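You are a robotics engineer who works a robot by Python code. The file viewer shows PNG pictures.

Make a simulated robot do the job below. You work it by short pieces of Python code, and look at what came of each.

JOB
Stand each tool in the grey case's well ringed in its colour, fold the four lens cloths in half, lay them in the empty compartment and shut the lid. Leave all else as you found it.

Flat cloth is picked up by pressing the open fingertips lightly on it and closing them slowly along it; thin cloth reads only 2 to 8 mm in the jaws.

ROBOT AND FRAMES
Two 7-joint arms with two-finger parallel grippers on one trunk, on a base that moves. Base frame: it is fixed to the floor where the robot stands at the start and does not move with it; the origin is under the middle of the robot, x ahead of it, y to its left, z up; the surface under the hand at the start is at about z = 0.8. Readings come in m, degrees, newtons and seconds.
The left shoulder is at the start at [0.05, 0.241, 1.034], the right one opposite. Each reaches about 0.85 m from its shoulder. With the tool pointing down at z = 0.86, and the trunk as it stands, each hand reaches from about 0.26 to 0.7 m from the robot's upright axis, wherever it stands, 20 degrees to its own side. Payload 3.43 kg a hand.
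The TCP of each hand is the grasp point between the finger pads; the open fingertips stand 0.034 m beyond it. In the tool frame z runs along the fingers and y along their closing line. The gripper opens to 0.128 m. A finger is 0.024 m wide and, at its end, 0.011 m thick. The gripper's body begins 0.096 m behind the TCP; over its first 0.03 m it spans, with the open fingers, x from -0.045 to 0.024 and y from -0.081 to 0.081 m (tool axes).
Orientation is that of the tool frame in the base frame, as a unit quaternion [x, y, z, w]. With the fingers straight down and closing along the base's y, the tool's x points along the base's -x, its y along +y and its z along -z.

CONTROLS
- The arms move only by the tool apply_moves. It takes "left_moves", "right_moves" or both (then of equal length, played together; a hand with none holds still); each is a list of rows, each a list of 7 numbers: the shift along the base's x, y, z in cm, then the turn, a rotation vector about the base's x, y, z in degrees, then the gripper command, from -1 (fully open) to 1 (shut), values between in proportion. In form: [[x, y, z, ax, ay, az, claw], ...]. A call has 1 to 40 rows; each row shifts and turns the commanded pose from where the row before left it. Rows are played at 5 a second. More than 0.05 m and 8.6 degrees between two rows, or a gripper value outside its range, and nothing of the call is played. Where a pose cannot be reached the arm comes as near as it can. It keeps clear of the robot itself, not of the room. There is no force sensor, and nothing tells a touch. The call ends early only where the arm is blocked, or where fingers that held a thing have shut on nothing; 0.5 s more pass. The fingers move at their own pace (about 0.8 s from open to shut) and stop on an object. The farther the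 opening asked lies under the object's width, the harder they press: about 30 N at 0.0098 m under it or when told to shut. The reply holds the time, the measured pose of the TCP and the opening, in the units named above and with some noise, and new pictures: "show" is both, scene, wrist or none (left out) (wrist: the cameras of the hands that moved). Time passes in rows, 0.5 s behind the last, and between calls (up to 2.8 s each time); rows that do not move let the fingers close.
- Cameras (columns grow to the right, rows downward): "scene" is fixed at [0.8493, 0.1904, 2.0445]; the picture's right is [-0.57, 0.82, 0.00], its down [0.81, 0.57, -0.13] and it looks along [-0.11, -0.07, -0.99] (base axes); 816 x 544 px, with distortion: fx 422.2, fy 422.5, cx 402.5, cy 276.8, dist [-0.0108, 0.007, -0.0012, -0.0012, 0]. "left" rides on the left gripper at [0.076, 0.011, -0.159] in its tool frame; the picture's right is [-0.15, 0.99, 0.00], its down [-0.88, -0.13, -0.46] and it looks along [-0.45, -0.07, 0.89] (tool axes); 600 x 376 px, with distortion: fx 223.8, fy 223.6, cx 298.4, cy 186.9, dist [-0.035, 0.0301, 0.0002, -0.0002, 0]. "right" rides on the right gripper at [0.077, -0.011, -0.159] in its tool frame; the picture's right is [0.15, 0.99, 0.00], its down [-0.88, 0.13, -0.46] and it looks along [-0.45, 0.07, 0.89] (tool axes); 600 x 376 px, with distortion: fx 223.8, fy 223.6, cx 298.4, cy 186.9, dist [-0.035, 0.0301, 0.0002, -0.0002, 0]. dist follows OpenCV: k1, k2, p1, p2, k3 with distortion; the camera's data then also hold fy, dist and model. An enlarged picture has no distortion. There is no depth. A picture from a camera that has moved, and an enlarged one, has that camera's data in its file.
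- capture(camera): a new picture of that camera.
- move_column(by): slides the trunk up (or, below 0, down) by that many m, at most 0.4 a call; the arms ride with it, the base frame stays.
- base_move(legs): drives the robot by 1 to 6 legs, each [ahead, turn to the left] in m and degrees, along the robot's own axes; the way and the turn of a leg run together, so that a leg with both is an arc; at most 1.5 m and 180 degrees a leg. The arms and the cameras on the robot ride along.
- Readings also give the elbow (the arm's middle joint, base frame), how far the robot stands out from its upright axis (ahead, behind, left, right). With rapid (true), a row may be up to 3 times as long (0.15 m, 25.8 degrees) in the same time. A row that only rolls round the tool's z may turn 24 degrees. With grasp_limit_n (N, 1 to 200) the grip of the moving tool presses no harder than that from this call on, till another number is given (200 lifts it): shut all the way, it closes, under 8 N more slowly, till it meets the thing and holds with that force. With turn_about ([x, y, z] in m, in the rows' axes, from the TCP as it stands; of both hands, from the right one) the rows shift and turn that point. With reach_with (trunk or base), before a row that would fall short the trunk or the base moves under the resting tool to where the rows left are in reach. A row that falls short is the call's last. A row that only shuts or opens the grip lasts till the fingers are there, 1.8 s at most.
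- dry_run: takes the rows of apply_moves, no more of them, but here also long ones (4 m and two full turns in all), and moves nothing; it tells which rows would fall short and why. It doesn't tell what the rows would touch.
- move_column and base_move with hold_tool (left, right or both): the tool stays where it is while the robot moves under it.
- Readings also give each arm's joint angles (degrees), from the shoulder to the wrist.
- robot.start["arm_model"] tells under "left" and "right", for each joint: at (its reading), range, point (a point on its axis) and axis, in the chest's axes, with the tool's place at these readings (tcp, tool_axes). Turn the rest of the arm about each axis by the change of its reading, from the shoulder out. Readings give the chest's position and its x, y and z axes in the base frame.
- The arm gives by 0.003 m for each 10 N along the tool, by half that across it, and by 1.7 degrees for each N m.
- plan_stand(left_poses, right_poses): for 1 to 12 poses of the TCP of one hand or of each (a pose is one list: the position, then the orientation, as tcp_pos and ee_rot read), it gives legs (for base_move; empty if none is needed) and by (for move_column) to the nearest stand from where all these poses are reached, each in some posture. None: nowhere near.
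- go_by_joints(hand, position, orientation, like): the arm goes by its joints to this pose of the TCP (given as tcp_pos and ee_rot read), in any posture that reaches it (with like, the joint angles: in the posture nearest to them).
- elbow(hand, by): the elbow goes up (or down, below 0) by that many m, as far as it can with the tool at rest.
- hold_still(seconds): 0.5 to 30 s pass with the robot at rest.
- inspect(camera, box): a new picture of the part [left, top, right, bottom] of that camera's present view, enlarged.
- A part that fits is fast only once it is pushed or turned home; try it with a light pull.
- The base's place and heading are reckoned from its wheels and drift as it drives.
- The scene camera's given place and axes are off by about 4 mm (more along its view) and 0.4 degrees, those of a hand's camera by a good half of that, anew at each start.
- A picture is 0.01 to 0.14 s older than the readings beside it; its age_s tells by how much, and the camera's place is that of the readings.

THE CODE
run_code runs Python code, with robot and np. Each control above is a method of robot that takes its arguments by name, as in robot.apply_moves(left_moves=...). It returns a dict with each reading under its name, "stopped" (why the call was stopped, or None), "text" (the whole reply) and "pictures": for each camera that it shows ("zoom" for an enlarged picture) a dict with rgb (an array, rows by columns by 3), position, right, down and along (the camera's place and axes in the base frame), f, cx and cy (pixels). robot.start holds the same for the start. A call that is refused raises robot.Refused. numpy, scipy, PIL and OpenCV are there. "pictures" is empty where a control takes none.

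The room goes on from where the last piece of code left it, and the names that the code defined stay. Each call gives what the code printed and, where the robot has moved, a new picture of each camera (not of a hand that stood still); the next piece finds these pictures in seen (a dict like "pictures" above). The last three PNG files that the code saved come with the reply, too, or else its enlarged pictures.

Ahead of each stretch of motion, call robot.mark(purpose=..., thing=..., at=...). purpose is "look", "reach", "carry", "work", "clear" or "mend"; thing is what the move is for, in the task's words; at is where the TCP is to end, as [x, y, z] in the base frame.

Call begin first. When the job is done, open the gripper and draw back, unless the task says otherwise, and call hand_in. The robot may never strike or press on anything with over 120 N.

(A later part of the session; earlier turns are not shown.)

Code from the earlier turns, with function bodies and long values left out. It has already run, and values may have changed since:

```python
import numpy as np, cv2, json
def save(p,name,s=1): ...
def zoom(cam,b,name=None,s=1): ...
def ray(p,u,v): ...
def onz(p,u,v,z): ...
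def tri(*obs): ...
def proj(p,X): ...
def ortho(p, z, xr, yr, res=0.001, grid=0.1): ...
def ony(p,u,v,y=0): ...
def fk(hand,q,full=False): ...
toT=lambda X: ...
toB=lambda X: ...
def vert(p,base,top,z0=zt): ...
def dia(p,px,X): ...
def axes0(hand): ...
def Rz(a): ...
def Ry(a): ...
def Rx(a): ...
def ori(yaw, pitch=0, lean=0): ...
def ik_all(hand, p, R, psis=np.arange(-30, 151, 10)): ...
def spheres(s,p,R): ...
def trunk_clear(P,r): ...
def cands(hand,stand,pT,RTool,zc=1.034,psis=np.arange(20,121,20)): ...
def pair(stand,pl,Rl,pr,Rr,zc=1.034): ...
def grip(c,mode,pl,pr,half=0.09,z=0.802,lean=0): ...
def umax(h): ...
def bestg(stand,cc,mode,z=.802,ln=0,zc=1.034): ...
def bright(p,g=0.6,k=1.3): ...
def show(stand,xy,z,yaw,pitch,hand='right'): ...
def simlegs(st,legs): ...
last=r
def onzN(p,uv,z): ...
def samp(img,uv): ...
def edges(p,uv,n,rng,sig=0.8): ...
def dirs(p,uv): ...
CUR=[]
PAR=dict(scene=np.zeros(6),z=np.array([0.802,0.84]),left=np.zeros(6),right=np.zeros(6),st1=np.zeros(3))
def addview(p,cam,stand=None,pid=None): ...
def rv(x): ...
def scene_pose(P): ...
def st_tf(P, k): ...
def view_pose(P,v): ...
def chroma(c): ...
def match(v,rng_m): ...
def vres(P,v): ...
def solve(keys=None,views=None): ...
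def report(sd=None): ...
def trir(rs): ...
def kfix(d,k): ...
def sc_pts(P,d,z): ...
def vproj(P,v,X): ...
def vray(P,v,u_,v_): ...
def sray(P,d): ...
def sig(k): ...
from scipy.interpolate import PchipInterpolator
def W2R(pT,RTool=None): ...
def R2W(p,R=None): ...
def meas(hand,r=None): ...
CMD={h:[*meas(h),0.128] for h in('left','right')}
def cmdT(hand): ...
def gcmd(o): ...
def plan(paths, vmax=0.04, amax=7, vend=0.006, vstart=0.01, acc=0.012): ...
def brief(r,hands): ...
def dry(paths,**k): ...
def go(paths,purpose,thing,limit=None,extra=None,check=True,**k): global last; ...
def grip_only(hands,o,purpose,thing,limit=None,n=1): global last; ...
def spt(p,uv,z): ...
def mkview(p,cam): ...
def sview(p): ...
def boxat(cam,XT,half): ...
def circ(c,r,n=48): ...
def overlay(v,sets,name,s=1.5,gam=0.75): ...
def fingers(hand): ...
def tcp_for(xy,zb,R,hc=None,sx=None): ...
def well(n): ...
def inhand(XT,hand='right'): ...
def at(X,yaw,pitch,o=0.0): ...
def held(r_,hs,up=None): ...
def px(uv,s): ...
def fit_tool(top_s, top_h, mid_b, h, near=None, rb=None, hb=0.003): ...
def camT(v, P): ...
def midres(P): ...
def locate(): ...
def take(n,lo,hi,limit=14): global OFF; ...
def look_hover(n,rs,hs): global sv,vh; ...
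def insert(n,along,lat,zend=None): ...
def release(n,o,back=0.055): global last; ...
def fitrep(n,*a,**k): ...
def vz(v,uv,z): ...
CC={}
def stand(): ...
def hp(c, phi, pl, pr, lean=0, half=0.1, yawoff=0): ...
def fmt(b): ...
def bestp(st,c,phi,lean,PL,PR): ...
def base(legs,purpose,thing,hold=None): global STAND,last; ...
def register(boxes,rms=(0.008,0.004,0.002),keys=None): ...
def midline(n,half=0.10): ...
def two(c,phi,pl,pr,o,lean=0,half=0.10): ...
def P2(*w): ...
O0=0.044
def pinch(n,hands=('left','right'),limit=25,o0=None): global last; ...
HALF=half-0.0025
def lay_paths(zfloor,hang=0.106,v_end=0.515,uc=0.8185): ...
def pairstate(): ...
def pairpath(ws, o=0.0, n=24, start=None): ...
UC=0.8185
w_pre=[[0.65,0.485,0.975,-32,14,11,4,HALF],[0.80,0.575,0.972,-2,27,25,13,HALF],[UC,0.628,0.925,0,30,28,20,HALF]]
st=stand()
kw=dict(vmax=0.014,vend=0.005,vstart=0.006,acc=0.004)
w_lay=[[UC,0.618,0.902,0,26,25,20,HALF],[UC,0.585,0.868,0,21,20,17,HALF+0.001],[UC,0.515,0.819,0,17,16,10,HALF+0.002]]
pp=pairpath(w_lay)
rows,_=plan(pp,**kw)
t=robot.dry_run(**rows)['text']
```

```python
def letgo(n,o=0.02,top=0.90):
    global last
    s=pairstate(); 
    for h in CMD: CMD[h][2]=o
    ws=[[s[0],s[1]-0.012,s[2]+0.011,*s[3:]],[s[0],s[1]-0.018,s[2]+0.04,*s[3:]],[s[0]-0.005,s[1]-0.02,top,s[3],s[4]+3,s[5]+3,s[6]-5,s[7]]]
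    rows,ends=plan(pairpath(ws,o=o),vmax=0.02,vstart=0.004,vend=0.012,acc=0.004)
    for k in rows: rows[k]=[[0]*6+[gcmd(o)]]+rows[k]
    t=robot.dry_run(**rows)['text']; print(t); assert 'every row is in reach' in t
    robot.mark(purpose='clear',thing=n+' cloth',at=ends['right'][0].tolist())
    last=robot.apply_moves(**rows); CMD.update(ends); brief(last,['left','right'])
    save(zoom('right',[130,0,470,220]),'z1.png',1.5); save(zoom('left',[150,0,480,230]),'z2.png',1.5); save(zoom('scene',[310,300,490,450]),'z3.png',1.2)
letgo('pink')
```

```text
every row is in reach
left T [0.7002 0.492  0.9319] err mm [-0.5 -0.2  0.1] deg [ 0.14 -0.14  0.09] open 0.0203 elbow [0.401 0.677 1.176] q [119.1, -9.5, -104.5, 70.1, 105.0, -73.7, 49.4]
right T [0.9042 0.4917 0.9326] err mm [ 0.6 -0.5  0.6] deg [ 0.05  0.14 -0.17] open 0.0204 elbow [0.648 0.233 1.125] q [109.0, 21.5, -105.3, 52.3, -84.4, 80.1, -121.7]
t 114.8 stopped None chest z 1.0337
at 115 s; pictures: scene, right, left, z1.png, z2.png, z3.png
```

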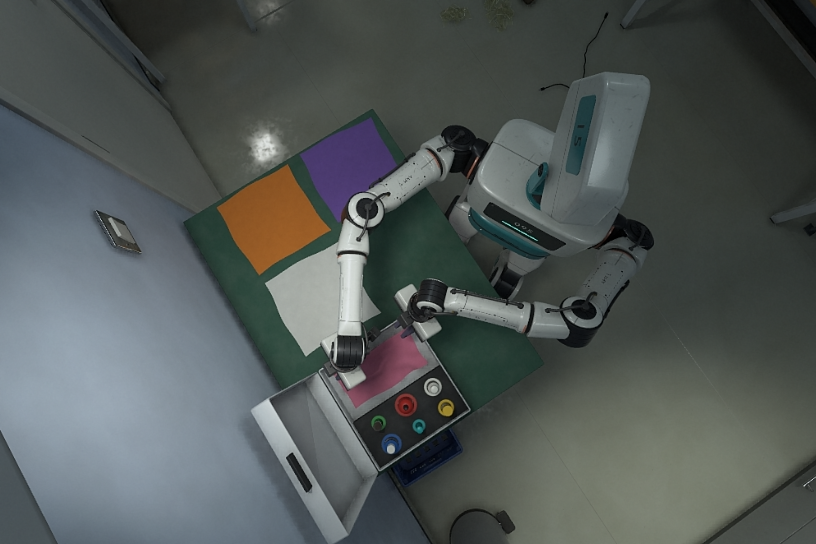

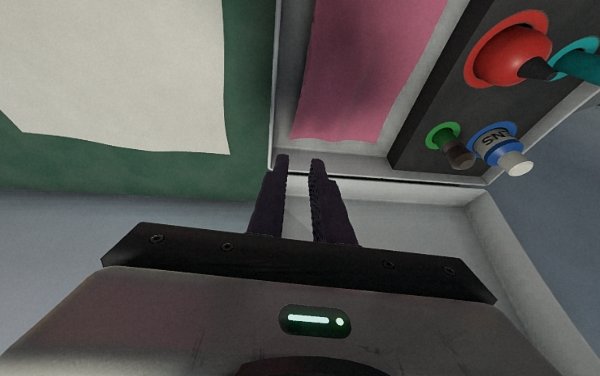

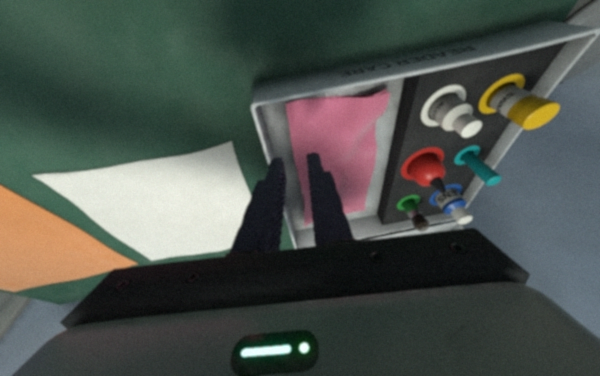

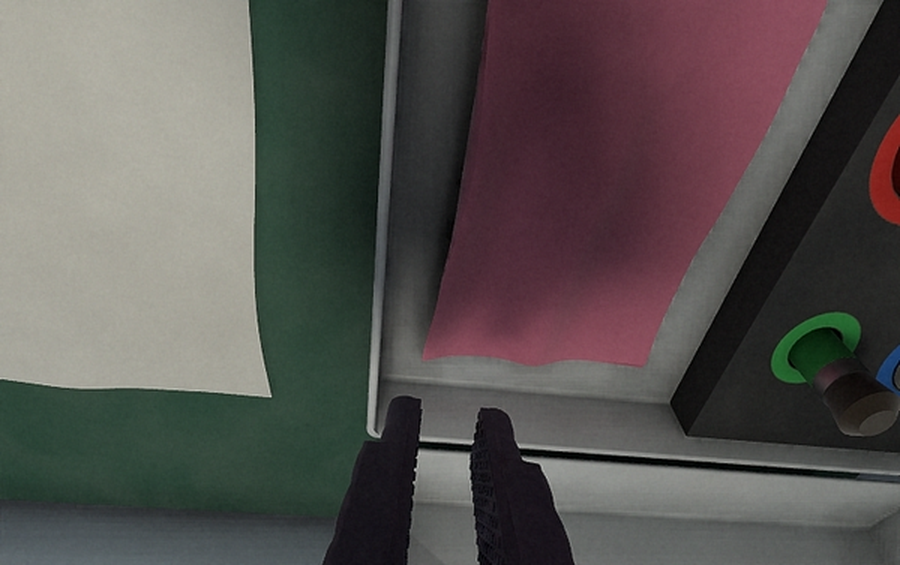

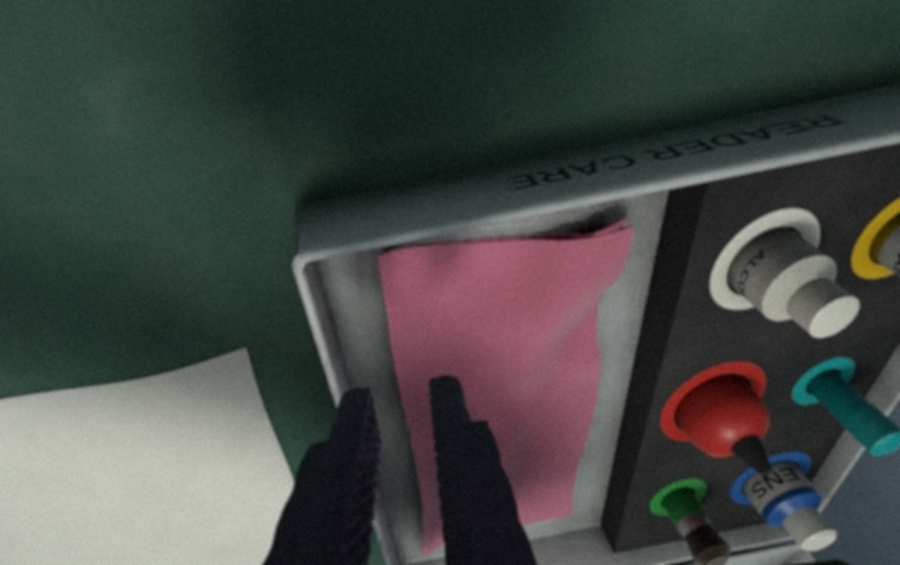

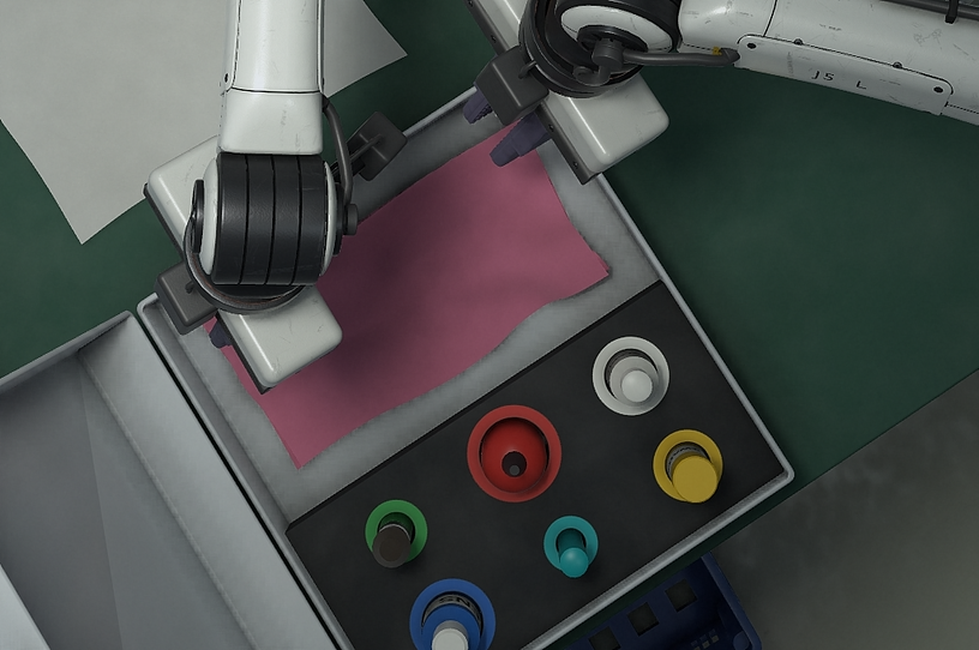

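```python
def off(n):
    for cu in CUR:
        if cu['n']=='cloth_'+n: cu['off']=True
off('pink')
def midlineU(n,half=0.10):
    cu=[c for c in CUR if c['n']=='cloth_'+n][0]; P=toT(sc_pts(PAR,cu['d'],PAR['z'][0]))[:,:2]; C=CC[n][:,:2]; c=C.mean(0)
    e=(C[3]-C[0])+(C[2]-C[1]); e/=np.linalg.norm(e); f=np.array([-e[1],e[0]]); a=(P-c)@e; b=(P-c)@f; out=[]
    for s in(-1,1):
        m=np.abs(a-s*half)<0.02; bn=b[m&(b<-0.11)].mean(); bf=b[m&(b>0.11)].mean(); ed=a[(np.abs(b)<0.025)&(a*s>0.1)].mean()
        print(n,s,'right %.4f left %.4f end %.4f'%(bn,bf,ed)); out.append(c+e*(ed-s*(0.125-half))+f*(bn+bf)/2)
    d=out[1]-out[0]; return (out[0]+out[1])/2,np.degrees(np.arctan2(d[1],d[0])),np.linalg.norm(d)/2
c,phi,half=midlineU('white'); print(c,phi,half)
for stx in [(0.228,0.386,0.3),(0.225,0.386,4)]:
    for pl,pr in [(22,22),(25,25),(28,28)]:
        for z in (0.806,0.95): print(stx,pl,z,fmt(pair(stx,*hp([c[0]+0.004,c[1],z],phi,pl,pr,0,half))))
```

```text
white -1 right -0.1251 left 0.1220 end -0.1200
white 1 right -0.1266 left 0.1205 end 0.1334
[0.8623 0.2882] -2.94082469663328 0.10167388523479613
(0.228, 0.386, 0.3) 22 0.806 sc-0.013 psi 120/80 gap -0.013 L 0.508/0.605 [110, -7, -111, 75, 93, -68, 79] [90, -2, -80, 24, -110, 75, -150]
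(0.228, 0.386, 0.3) 22 0.95 none
(0.228, 0.386, 0.3) 25 0.806 sc0.006 psi 60/80 gap 0.006 L 0.498/0.593 [73, -7, -67, 78, 43, -102, 68] [89, 4, -80, 36, -114, 74, -144]
(0.228, 0.386, 0.3) 25 0.95 none
(0.228, 0.386, 0.3) 28 0.806 sc0.019 psi 80/100 gap 0.019 L 0.488/0.580 [85, -3, -82, 82, 56, -92, 78] [95, 7, -100, 44, -99, 66, -136]
(0.228, 0.386, 0.3) 28 0.95 sc-0.011 psi 60/120 gap -0.011 L 0.512/0.600 [88, -12, -56, 74, 47, -113, 64] [112, -1, -116, 29, -72, 73, -148]
(0.225, 0.386, 4) 22 0.806 sc0.006 psi 60/80 gap 0.006 L 0.524/0.592 [75, -13, -66, 69, 45, -100, 63] [89, 8, -80, 36, -111, 77, -144]
(0.225, 0.386, 4) 22 0.95 none
(0.225, 0.386, 4) 25 0.806 sc0.018 psi 120/100 gap 0.018 L 0.514/0.580 [109, -11, -110, 73, 90, -67, 79] [95, 12, -100, 45, -97, 69, -137]
(0.225, 0.386, 4) 25 0.95 sc-0.013 psi 120/120 gap -0.013 L 0.538/0.601 [121, -11, -100, 64, 101, -79, 67] [112, 3, -117, 28, -70, 76, -150]
(0.225, 0.386, 4) 28 0.806 sc0.029 psi 100/100 gap 0.029 L 0.504/0.567 [97, -8, -96, 77, 71, -79, 81] [95, 14, -100, 51, -101, 67, -132]
(0.225, 0.386, 4) 28 0.95 sc0.003 psi 60/120 gap 0.003 L 0.527/0.588 [89, -16, -56, 69, 46, -110, 61] [114, 7, -117, 39, -73, 72, -143]
at 115 s; pictures: none, as the robot has not moved
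```

```python
base([[0.031,-24.3]],'reach','white cloth')
register([('right',[0,0,330,250]),('right',[270,0,600,250]),('left',[270,0,600,260])],rms=(0.006,0.003,0.002))
print(pairstate())
PT=28
def ztip(z,pitch): return z+0.012*np.sin(np.radians(pitch))
cu_=[c[0]+0.004,c[1]]
w_h=[[*cu_,ztip(0.815,PT),phi,PT,PT,0,half]]
w_all=w_h+[[*cu_,ztip(0.80,PT),phi,PT,PT,0,half],[cu_[0]-0.005,cu_[1]+0.005,0.87,phi,PT,PT,0,half],[0.825,0.335,0.968,-12,PT,PT,0,half]]
rows,_=plan(pairpath(w_all,o=O0,n=60)); print(robot.dry_run(**rows)['text'])
```

```text
None stand [0.228 0.387 3.665] planned [0.2281 0.3874 3.1655]
left T [0.7325 0.286  0.9321] err mm [0. 0. 0.] deg [0. 0. 0.] open 0.0203 elbow [0.535 0.578 1.176] q [118.9, -9.3, -104.3, 70.0, 105.1, -73.7, 49.3]
right T [0.9179 0.202  0.9324] err mm [0. 0. 0.] deg [0. 0. 0.] open 0.0204 elbow [0.578 0.07  1.125] q [109.0, 21.6, -105.2, 52.5, -84.4, 80.0, -121.7]
t 116.7 stopped None chest z 1.0337
st [2.3827 6.9737 6.3878] +- [0.4463 0.3491 0.948 ] [('right', 78, 0.09), ('right', 63, 0.09), ('left', 80, 0.13)]
stand [0.226 0.386 3.666]
[  0.835    0.2409   0.9003 -24.3683  19.9507  18.8843   5.1252   0.1015]
every row is in reach
at 117 s; pictures: scene, right, left, 185_zoom.png, 186_zoom.png, 187_zoom.png
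```

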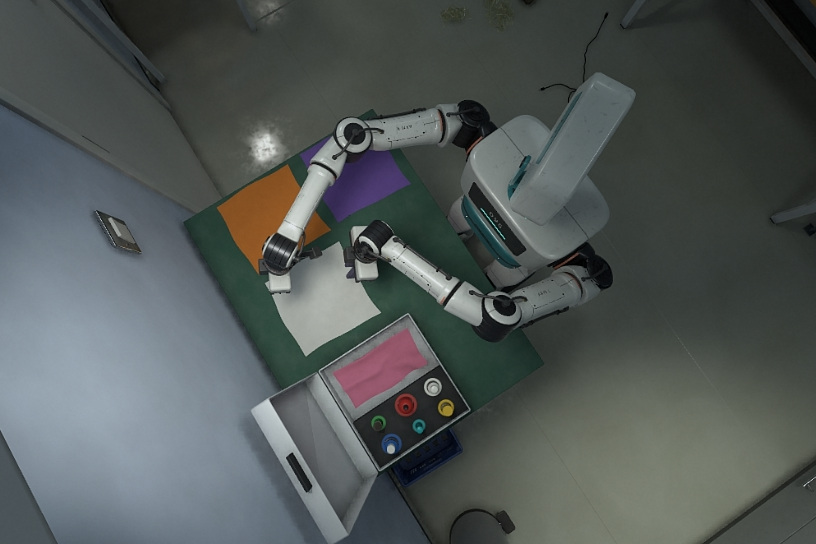

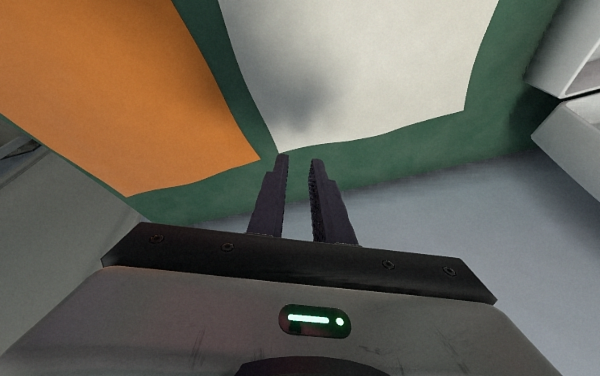

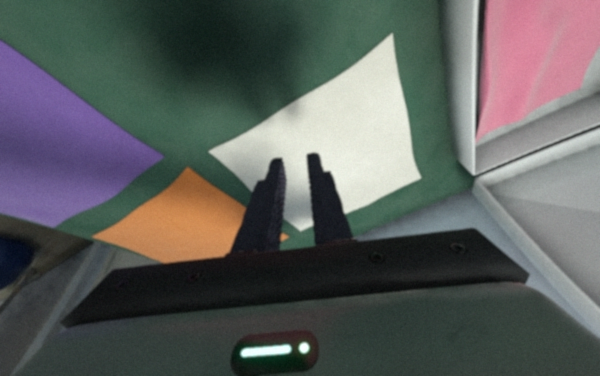

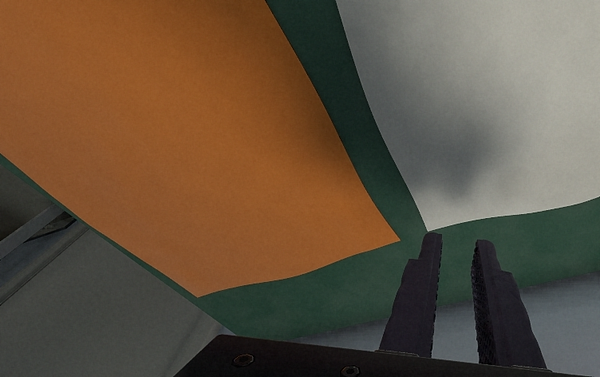

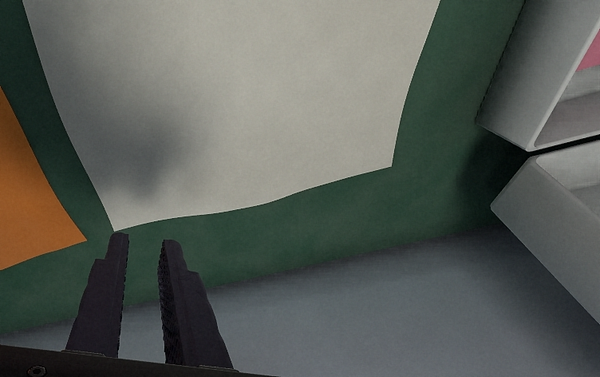

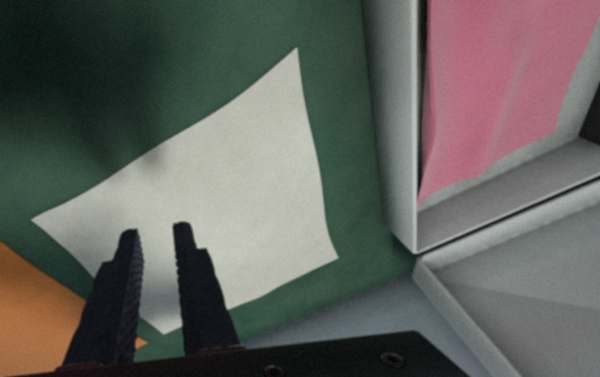

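```python
r=go(pairpath([[*cu_,ztip(0.822,PT),phi,PT,PT,0,half],[*cu_,ztip(0.7995,PT),phi,PT,PT,0,half]],o=O0),'reach','white cloth',vmax=0.03,vend=0.002,acc=0.008)
save(zoom('right',[200,90,400,220]),'z1.png',1.5); save(zoom('left',[200,90,400,220]),'z2.png',1.5)
```

```text
9 rows
left T [0.7488 0.2938 0.8372] err mm [ 0.  -0.4  2. ] deg [-0.03 -0.27 -0.28] open 0.0443 elbow [0.544 0.566 1.148] q [114.2, -11.7, -116.0, 77.7, 91.6, -61.4, 84.1]
right T [0.9519 0.2836 0.8366] err mm [-0.  -0.2  1.4] deg [ 0.03 -0.26 -0.03] open 0.0445 elbow [0.597 0.116 1.074] q [98.7, 12.8, -107.9, 50.7, -93.8, 63.0, -132.0]
t 119.3 stopped None chest z 1.0334
at 119 s; pictures: scene, right, left, z1.png, z2.png
```

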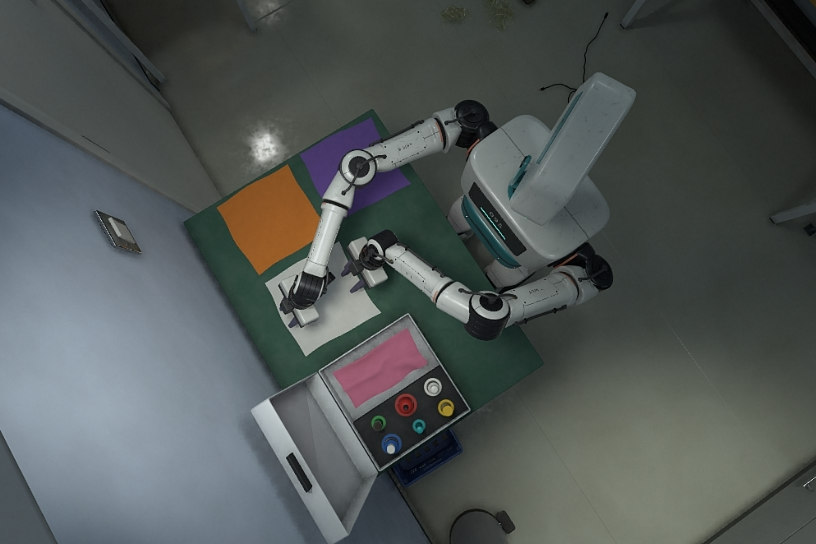

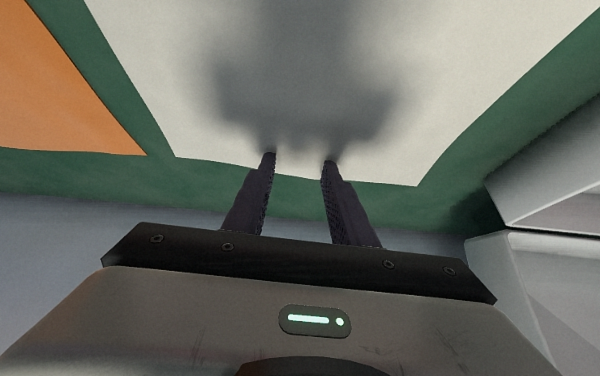

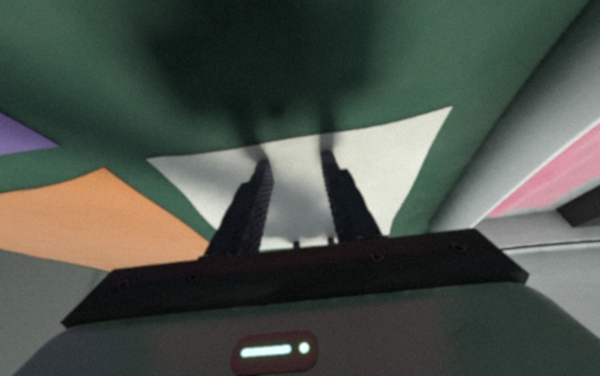

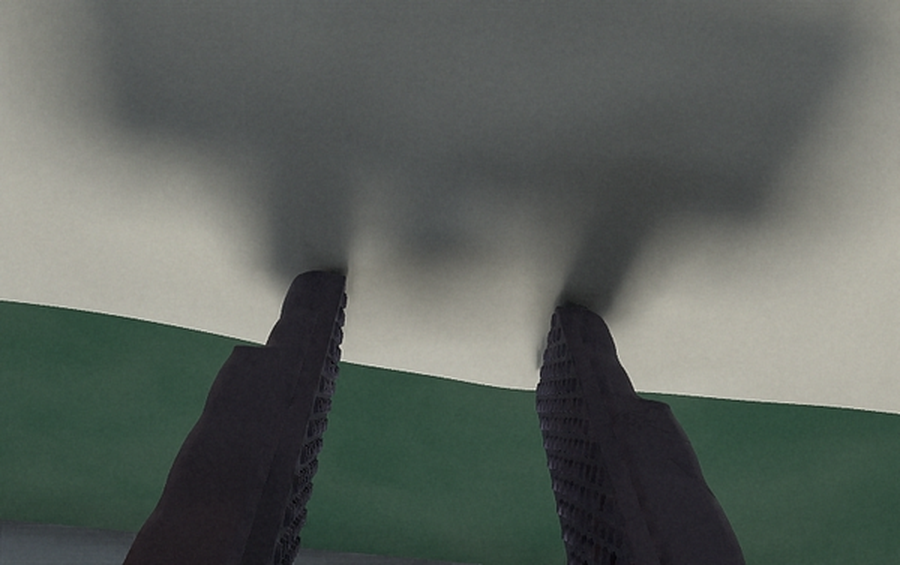

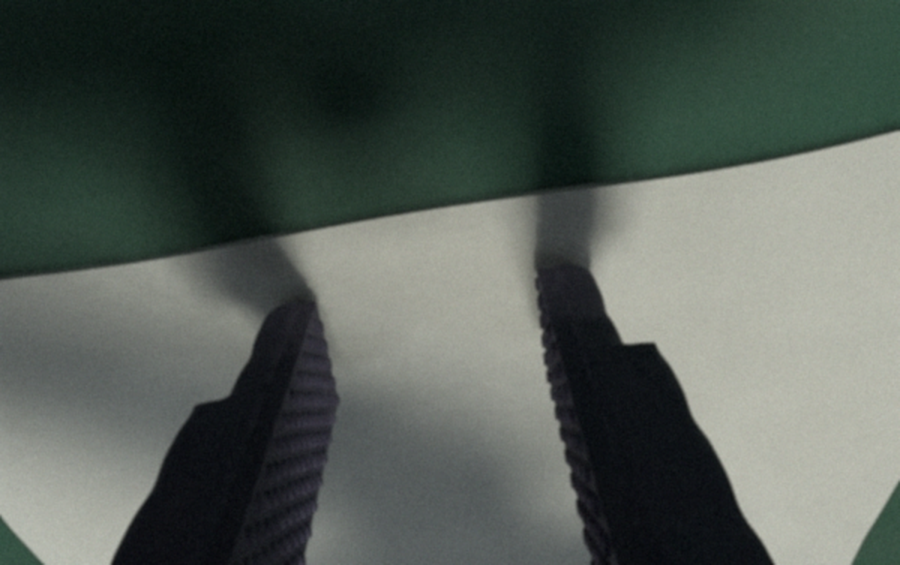

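```python
pinch('white')
save(zoom('right',[200,90,400,220]),'z1.png',1.5); save(zoom('left',[200,90,400,220]),'z2.png',1.5); save(zoom('scene',[250,230,400,365]),'z3.png',1.2)
```

```text
left T [0.7491 0.2941 0.8372] err mm [ 0.3 -0.1  2. ] deg [-0.06 -0.39 -0.05] open 0.0022 elbow [0.544 0.566 1.148] q [114.1, -11.7, -115.9, 77.7, 91.4, -61.6, 84.5]
right T [0.9513 0.2843 0.8371] err mm [-0.6  0.5  1.9] deg [ 0.02 -0.38  0.08] open 0.002 elbow [0.597 0.115 1.074] q [98.8, 13.1, -108.0, 51.4, -94.1, 62.9, -131.6]
t 123.4 stopped None chest z 1.0334
at 123 s; pictures: scene, right, left, z1.png, z2.png, z3.png
```

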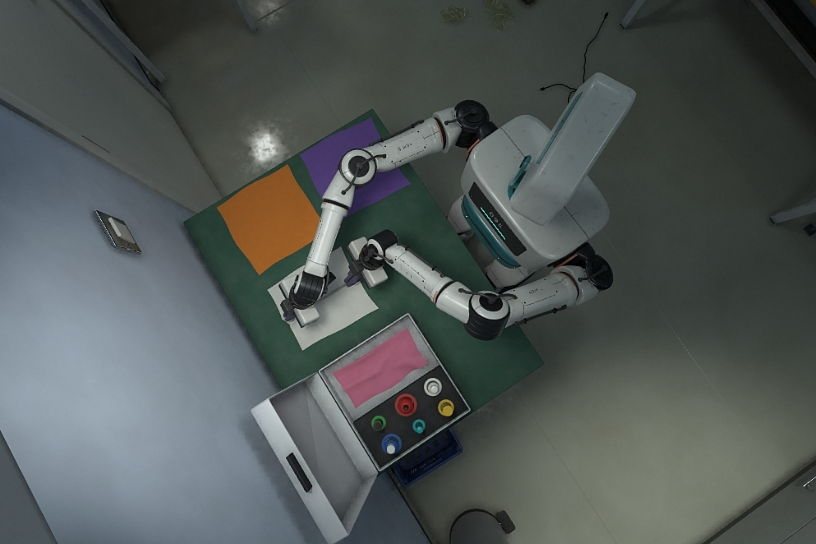

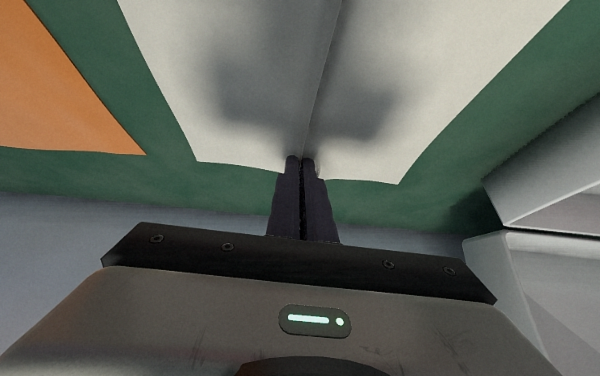

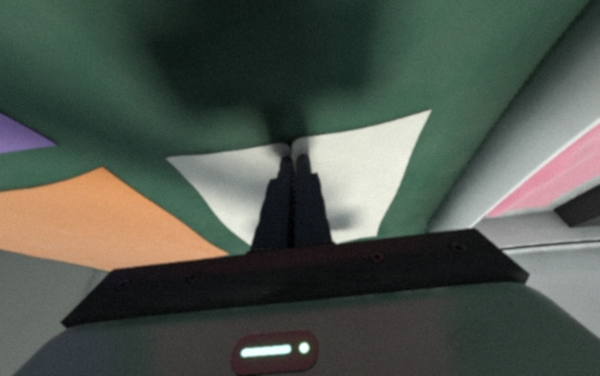

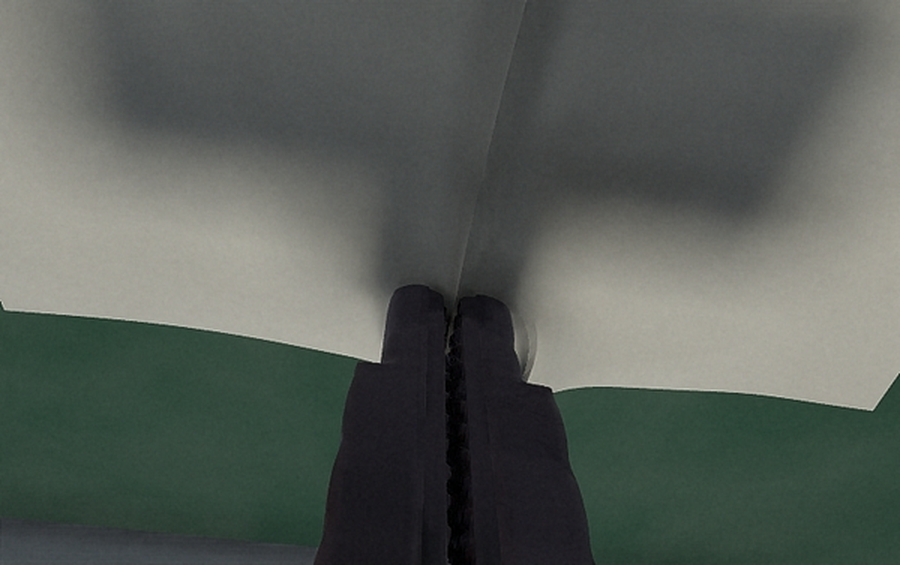

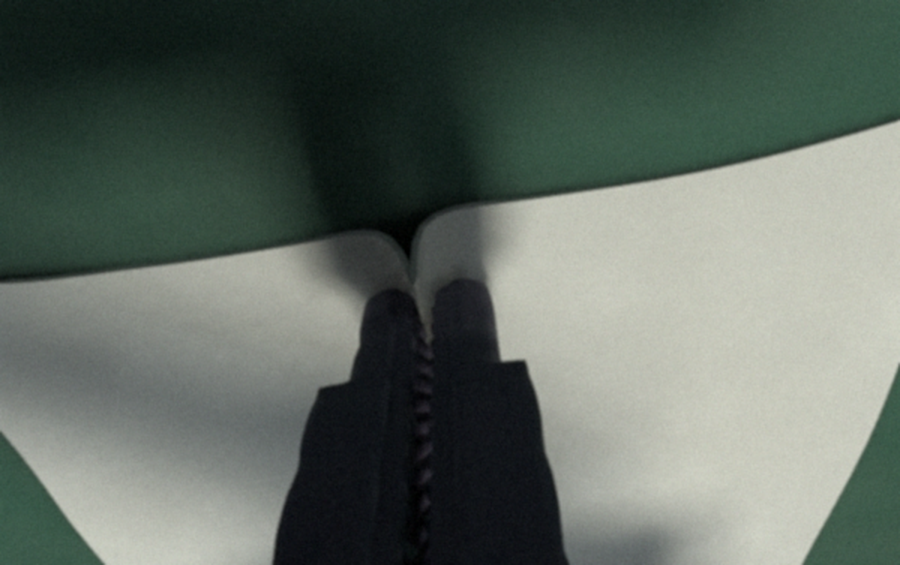

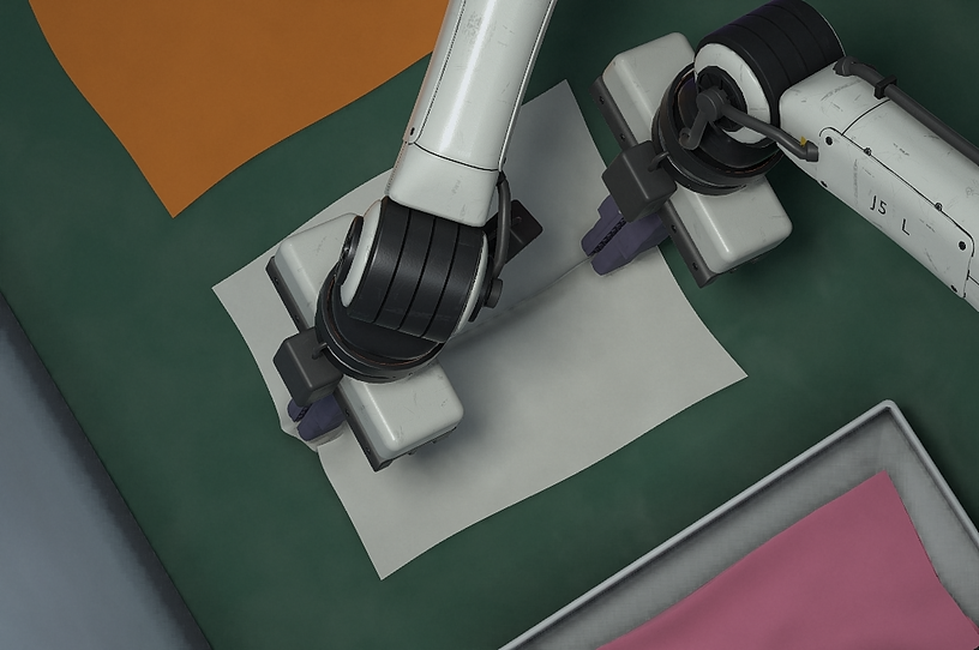

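```python
off('white'); HALF=half-0.001
pp=pairpath([[cu_[0]-0.003,cu_[1]+0.003,0.875,phi,PT,PT,0,HALF],[0.828,0.335,0.976,-12,PT,PT,0,HALF]])
kl=dict(vmax=0.022,vstart=0.005,vend=0.008,acc=0.005)
rows,_=plan(pp,**kl); t=robot.dry_run(**rows)['text']; print(t)
if 'every row is in reach' in t:
    r=go(pp,'work','white cloth',**kl)
    save(zoom('right',[150,0,450,220]),'z1.png',1.5); save(zoom('left',[150,30,450,230]),'z2.png',1.5); save(zoom('scene',[260,230,420,375]),'z3.png',1.2)
```

```text
every row is in reach
12 rows
left T [0.7139 0.3591 1.0063] err mm [-0.1 -0.2  0.3] deg [-0.09  0.09 -0.04] open 0.0022 elbow [0.502 0.664 1.228] q [129.6, 7.3, -102.6, 89.7, 104.1, -72.3, 65.9]
right T [0.9109 0.3179 1.0057] err mm [ 0.1  0.5 -0.3] deg [ 0.08 -0.26 -0.13] open 0.002 elbow [0.575 0.151 1.158] q [114.4, 6.2, -103.4, 47.3, -88.2, 82.7, -124.8]
t 126.3 stopped None chest z 1.0343
at 128 s; pictures: scene, right, left, z1.png, z2.png, z3.png
```

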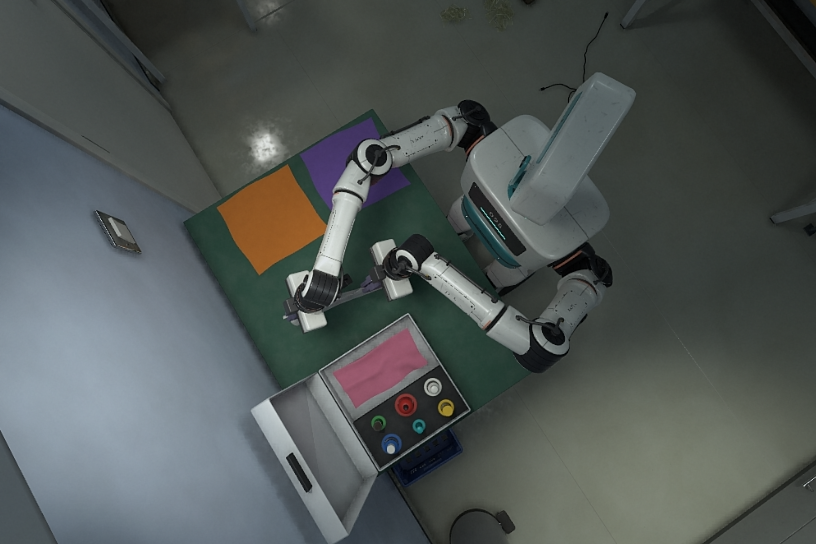

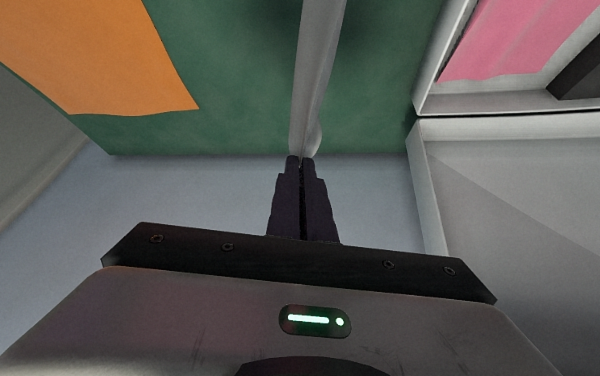

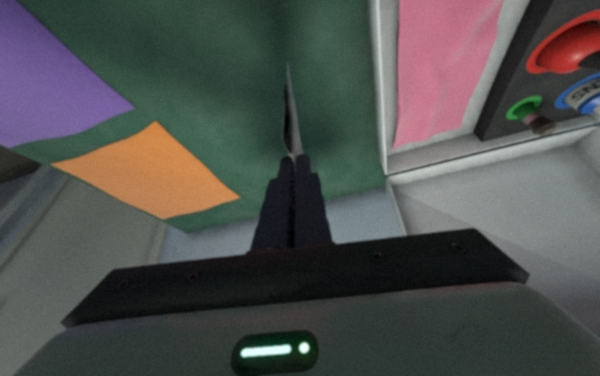

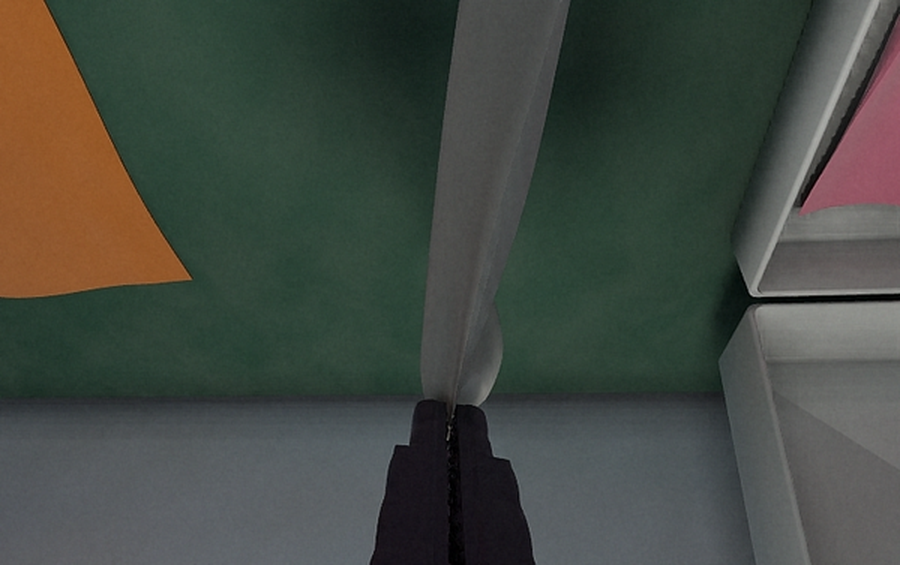

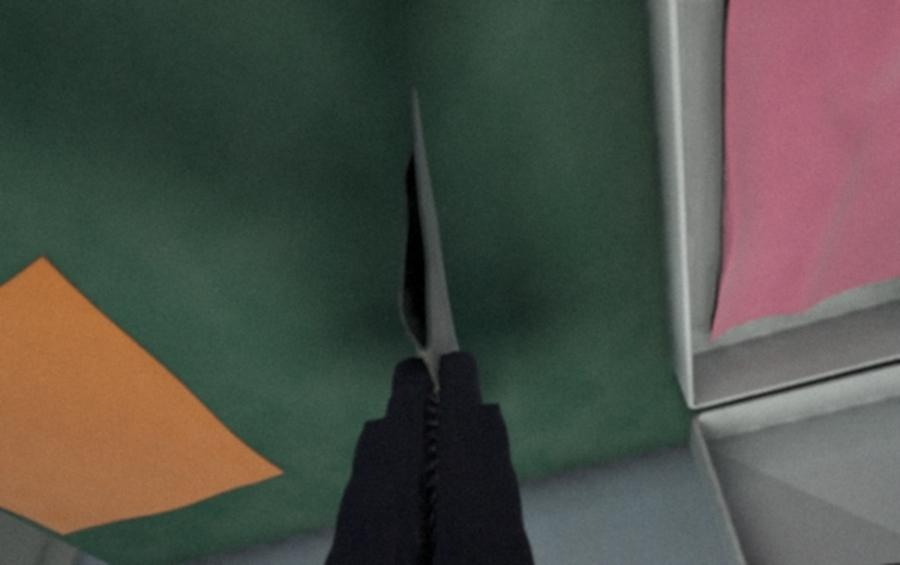

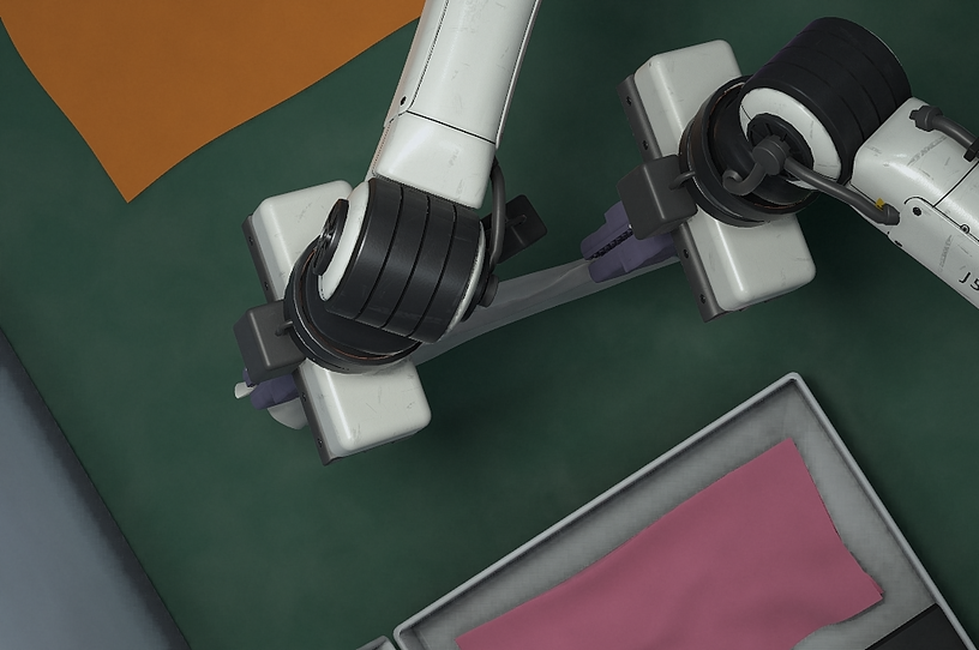

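```python
base([[-0.031,24.0]],'carry','white cloth')
register([('right',[0,0,330,250]),('right',[270,0,600,250]),('left',[270,0,600,260])],rms=(0.004,0.0025,0.002))
print(pairstate())
def ways(k,uc=0.8225):
    dz=0.004*k
    pre=[[uc-0.008,0.605,0.968,2,28,28,11,HALF],[uc,0.622,0.929+dz,0,29,28,18,HALF]]
    lay=[[uc,0.614,0.906+dz,0,28,28,18,HALF],[uc,0.583,0.872+dz,0,27,27,17,HALF],[uc,0.515,0.822+dz,0,26,26,12,HALF+0.0005]]
    return pre,lay
pre,lay=ways(1)
rows,_=plan(pairpath(pre+lay,n=50)); t=robot.dry_run(**rows)['text']; print(t)
def pics():
    save(zoom('right',[130,0,470,220]),'z1.png',1.5); save(zoom('left',[150,0,480,230]),'z2.png',1.5); save(zoom('scene',[310,300,490,450]),'z3.png',1.2)
if 'every row is in reach' in t:
    r=go(pairpath(pre),'carry','white cloth',vmax=0.025,vend=0.005,vstart=0.007,acc=0.005); pics()
```

```text
None stand [ 0.197  0.378 27.266] planned [ 0.1968  0.3781 27.666 ]
left T [0.654  0.5494 1.0058] err mm [0. 0. 0.] deg [0. 0. 0.] open 0.0022 elbow [0.337 0.743 1.228] q [129.5, 7.1, -102.6, 89.6, 104.0, -72.3, 65.9]
right T [0.8507 0.5912 1.0054] err mm [0. 0. 0.] deg [0. 0. 0.] open 0.002 elbow [0.611 0.303 1.158] q [114.4, 6.4, -103.3, 47.3, -88.1, 82.7, -125.2]
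t 129.2 stopped None chest z 1.0343
st [2.5648 7.2562 8.2263] +- [0.3934 0.423  1.1276] [('right', 62, 0.05), ('right', 134, 0.05), ('left', 170, 0.45)]
stand [ 0.197  0.378 27.371]
[ 0.7679  0.5741  0.9756 12.1256 27.7928 28.12   -0.0206  0.1006]
every row is in reach
9 rows
left T [0.7052 0.6134 0.9615] err mm [-0.1  0.5  0.2] deg [ 0.08 -0.06 -0.  ] open 0.0022 elbow [0.361 0.738 1.203] q [124.3, 4.1, -110.5, 83.7, 92.6, -70.7, 46.8]
right T [0.907  0.6134 0.9618] err mm [-0.3  0.6  0.2] deg [0.27 0.08 0.1 ] open 0.002 elbow [0.627 0.303 1.118] q [106.5, 7.8, -101.2, 40.1, -88.8, 67.9, -114.4]
t 134.3 stopped None chest z 1.0336
at 135 s; pictures: scene, right, left, z1.png, z2.png, z3.png
```

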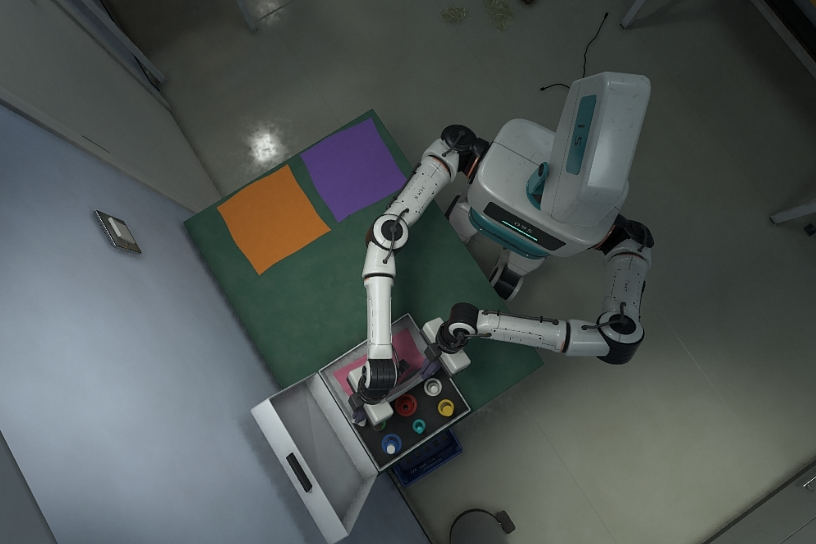

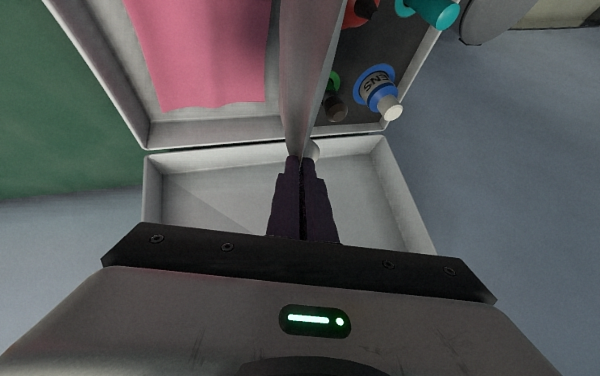

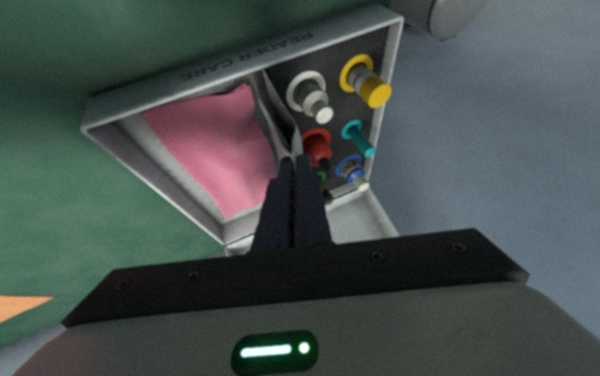

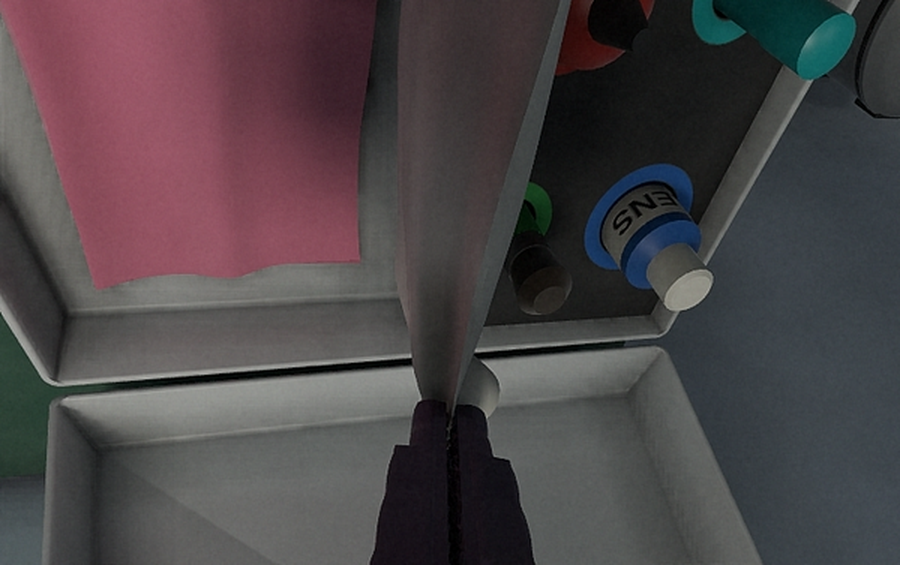

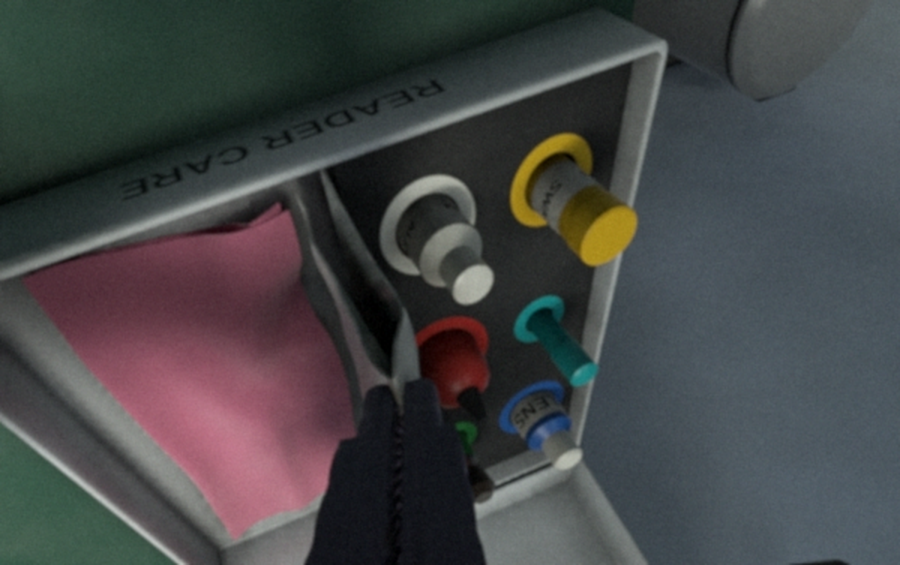

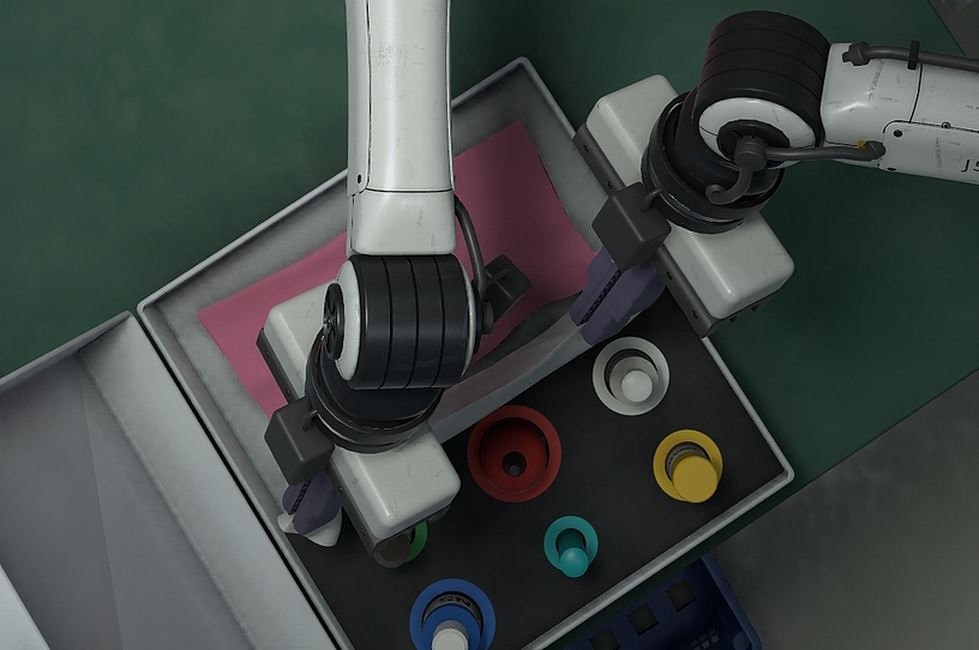

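```python
pp=pairpath(lay); rows,_=plan(pp,**kw); t=robot.dry_run(**rows)['text']; print(t)
if 'every row is in reach' in t:
    r=go(pp,'carry','white cloth',**kw); pics()
```

```text
every row is in reach
13 rows
left T [0.7059 0.5089 0.8558] err mm [-0.5  0.3 -0.1] deg [ 0.07 -0.05  0.03] open 0.0022 elbow [0.411 0.679 1.152] q [114.5, -10.1, -112.4, 78.9, 90.3, -66.1, 60.2]
right T [0.9085 0.5092 0.8558] err mm [-0.3  0.5 -0.1] deg [-0.03  0.16  0.28] open 0.002 elbow [0.656 0.205 1.089] q [102.4, 27.0, -107.3, 65.9, -95.1, 63.3, -107.9]
t 138.2 stopped None chest z 1.0335
at 138 s; pictures: scene, right, left, z1.png, z2.png, z3.png
```

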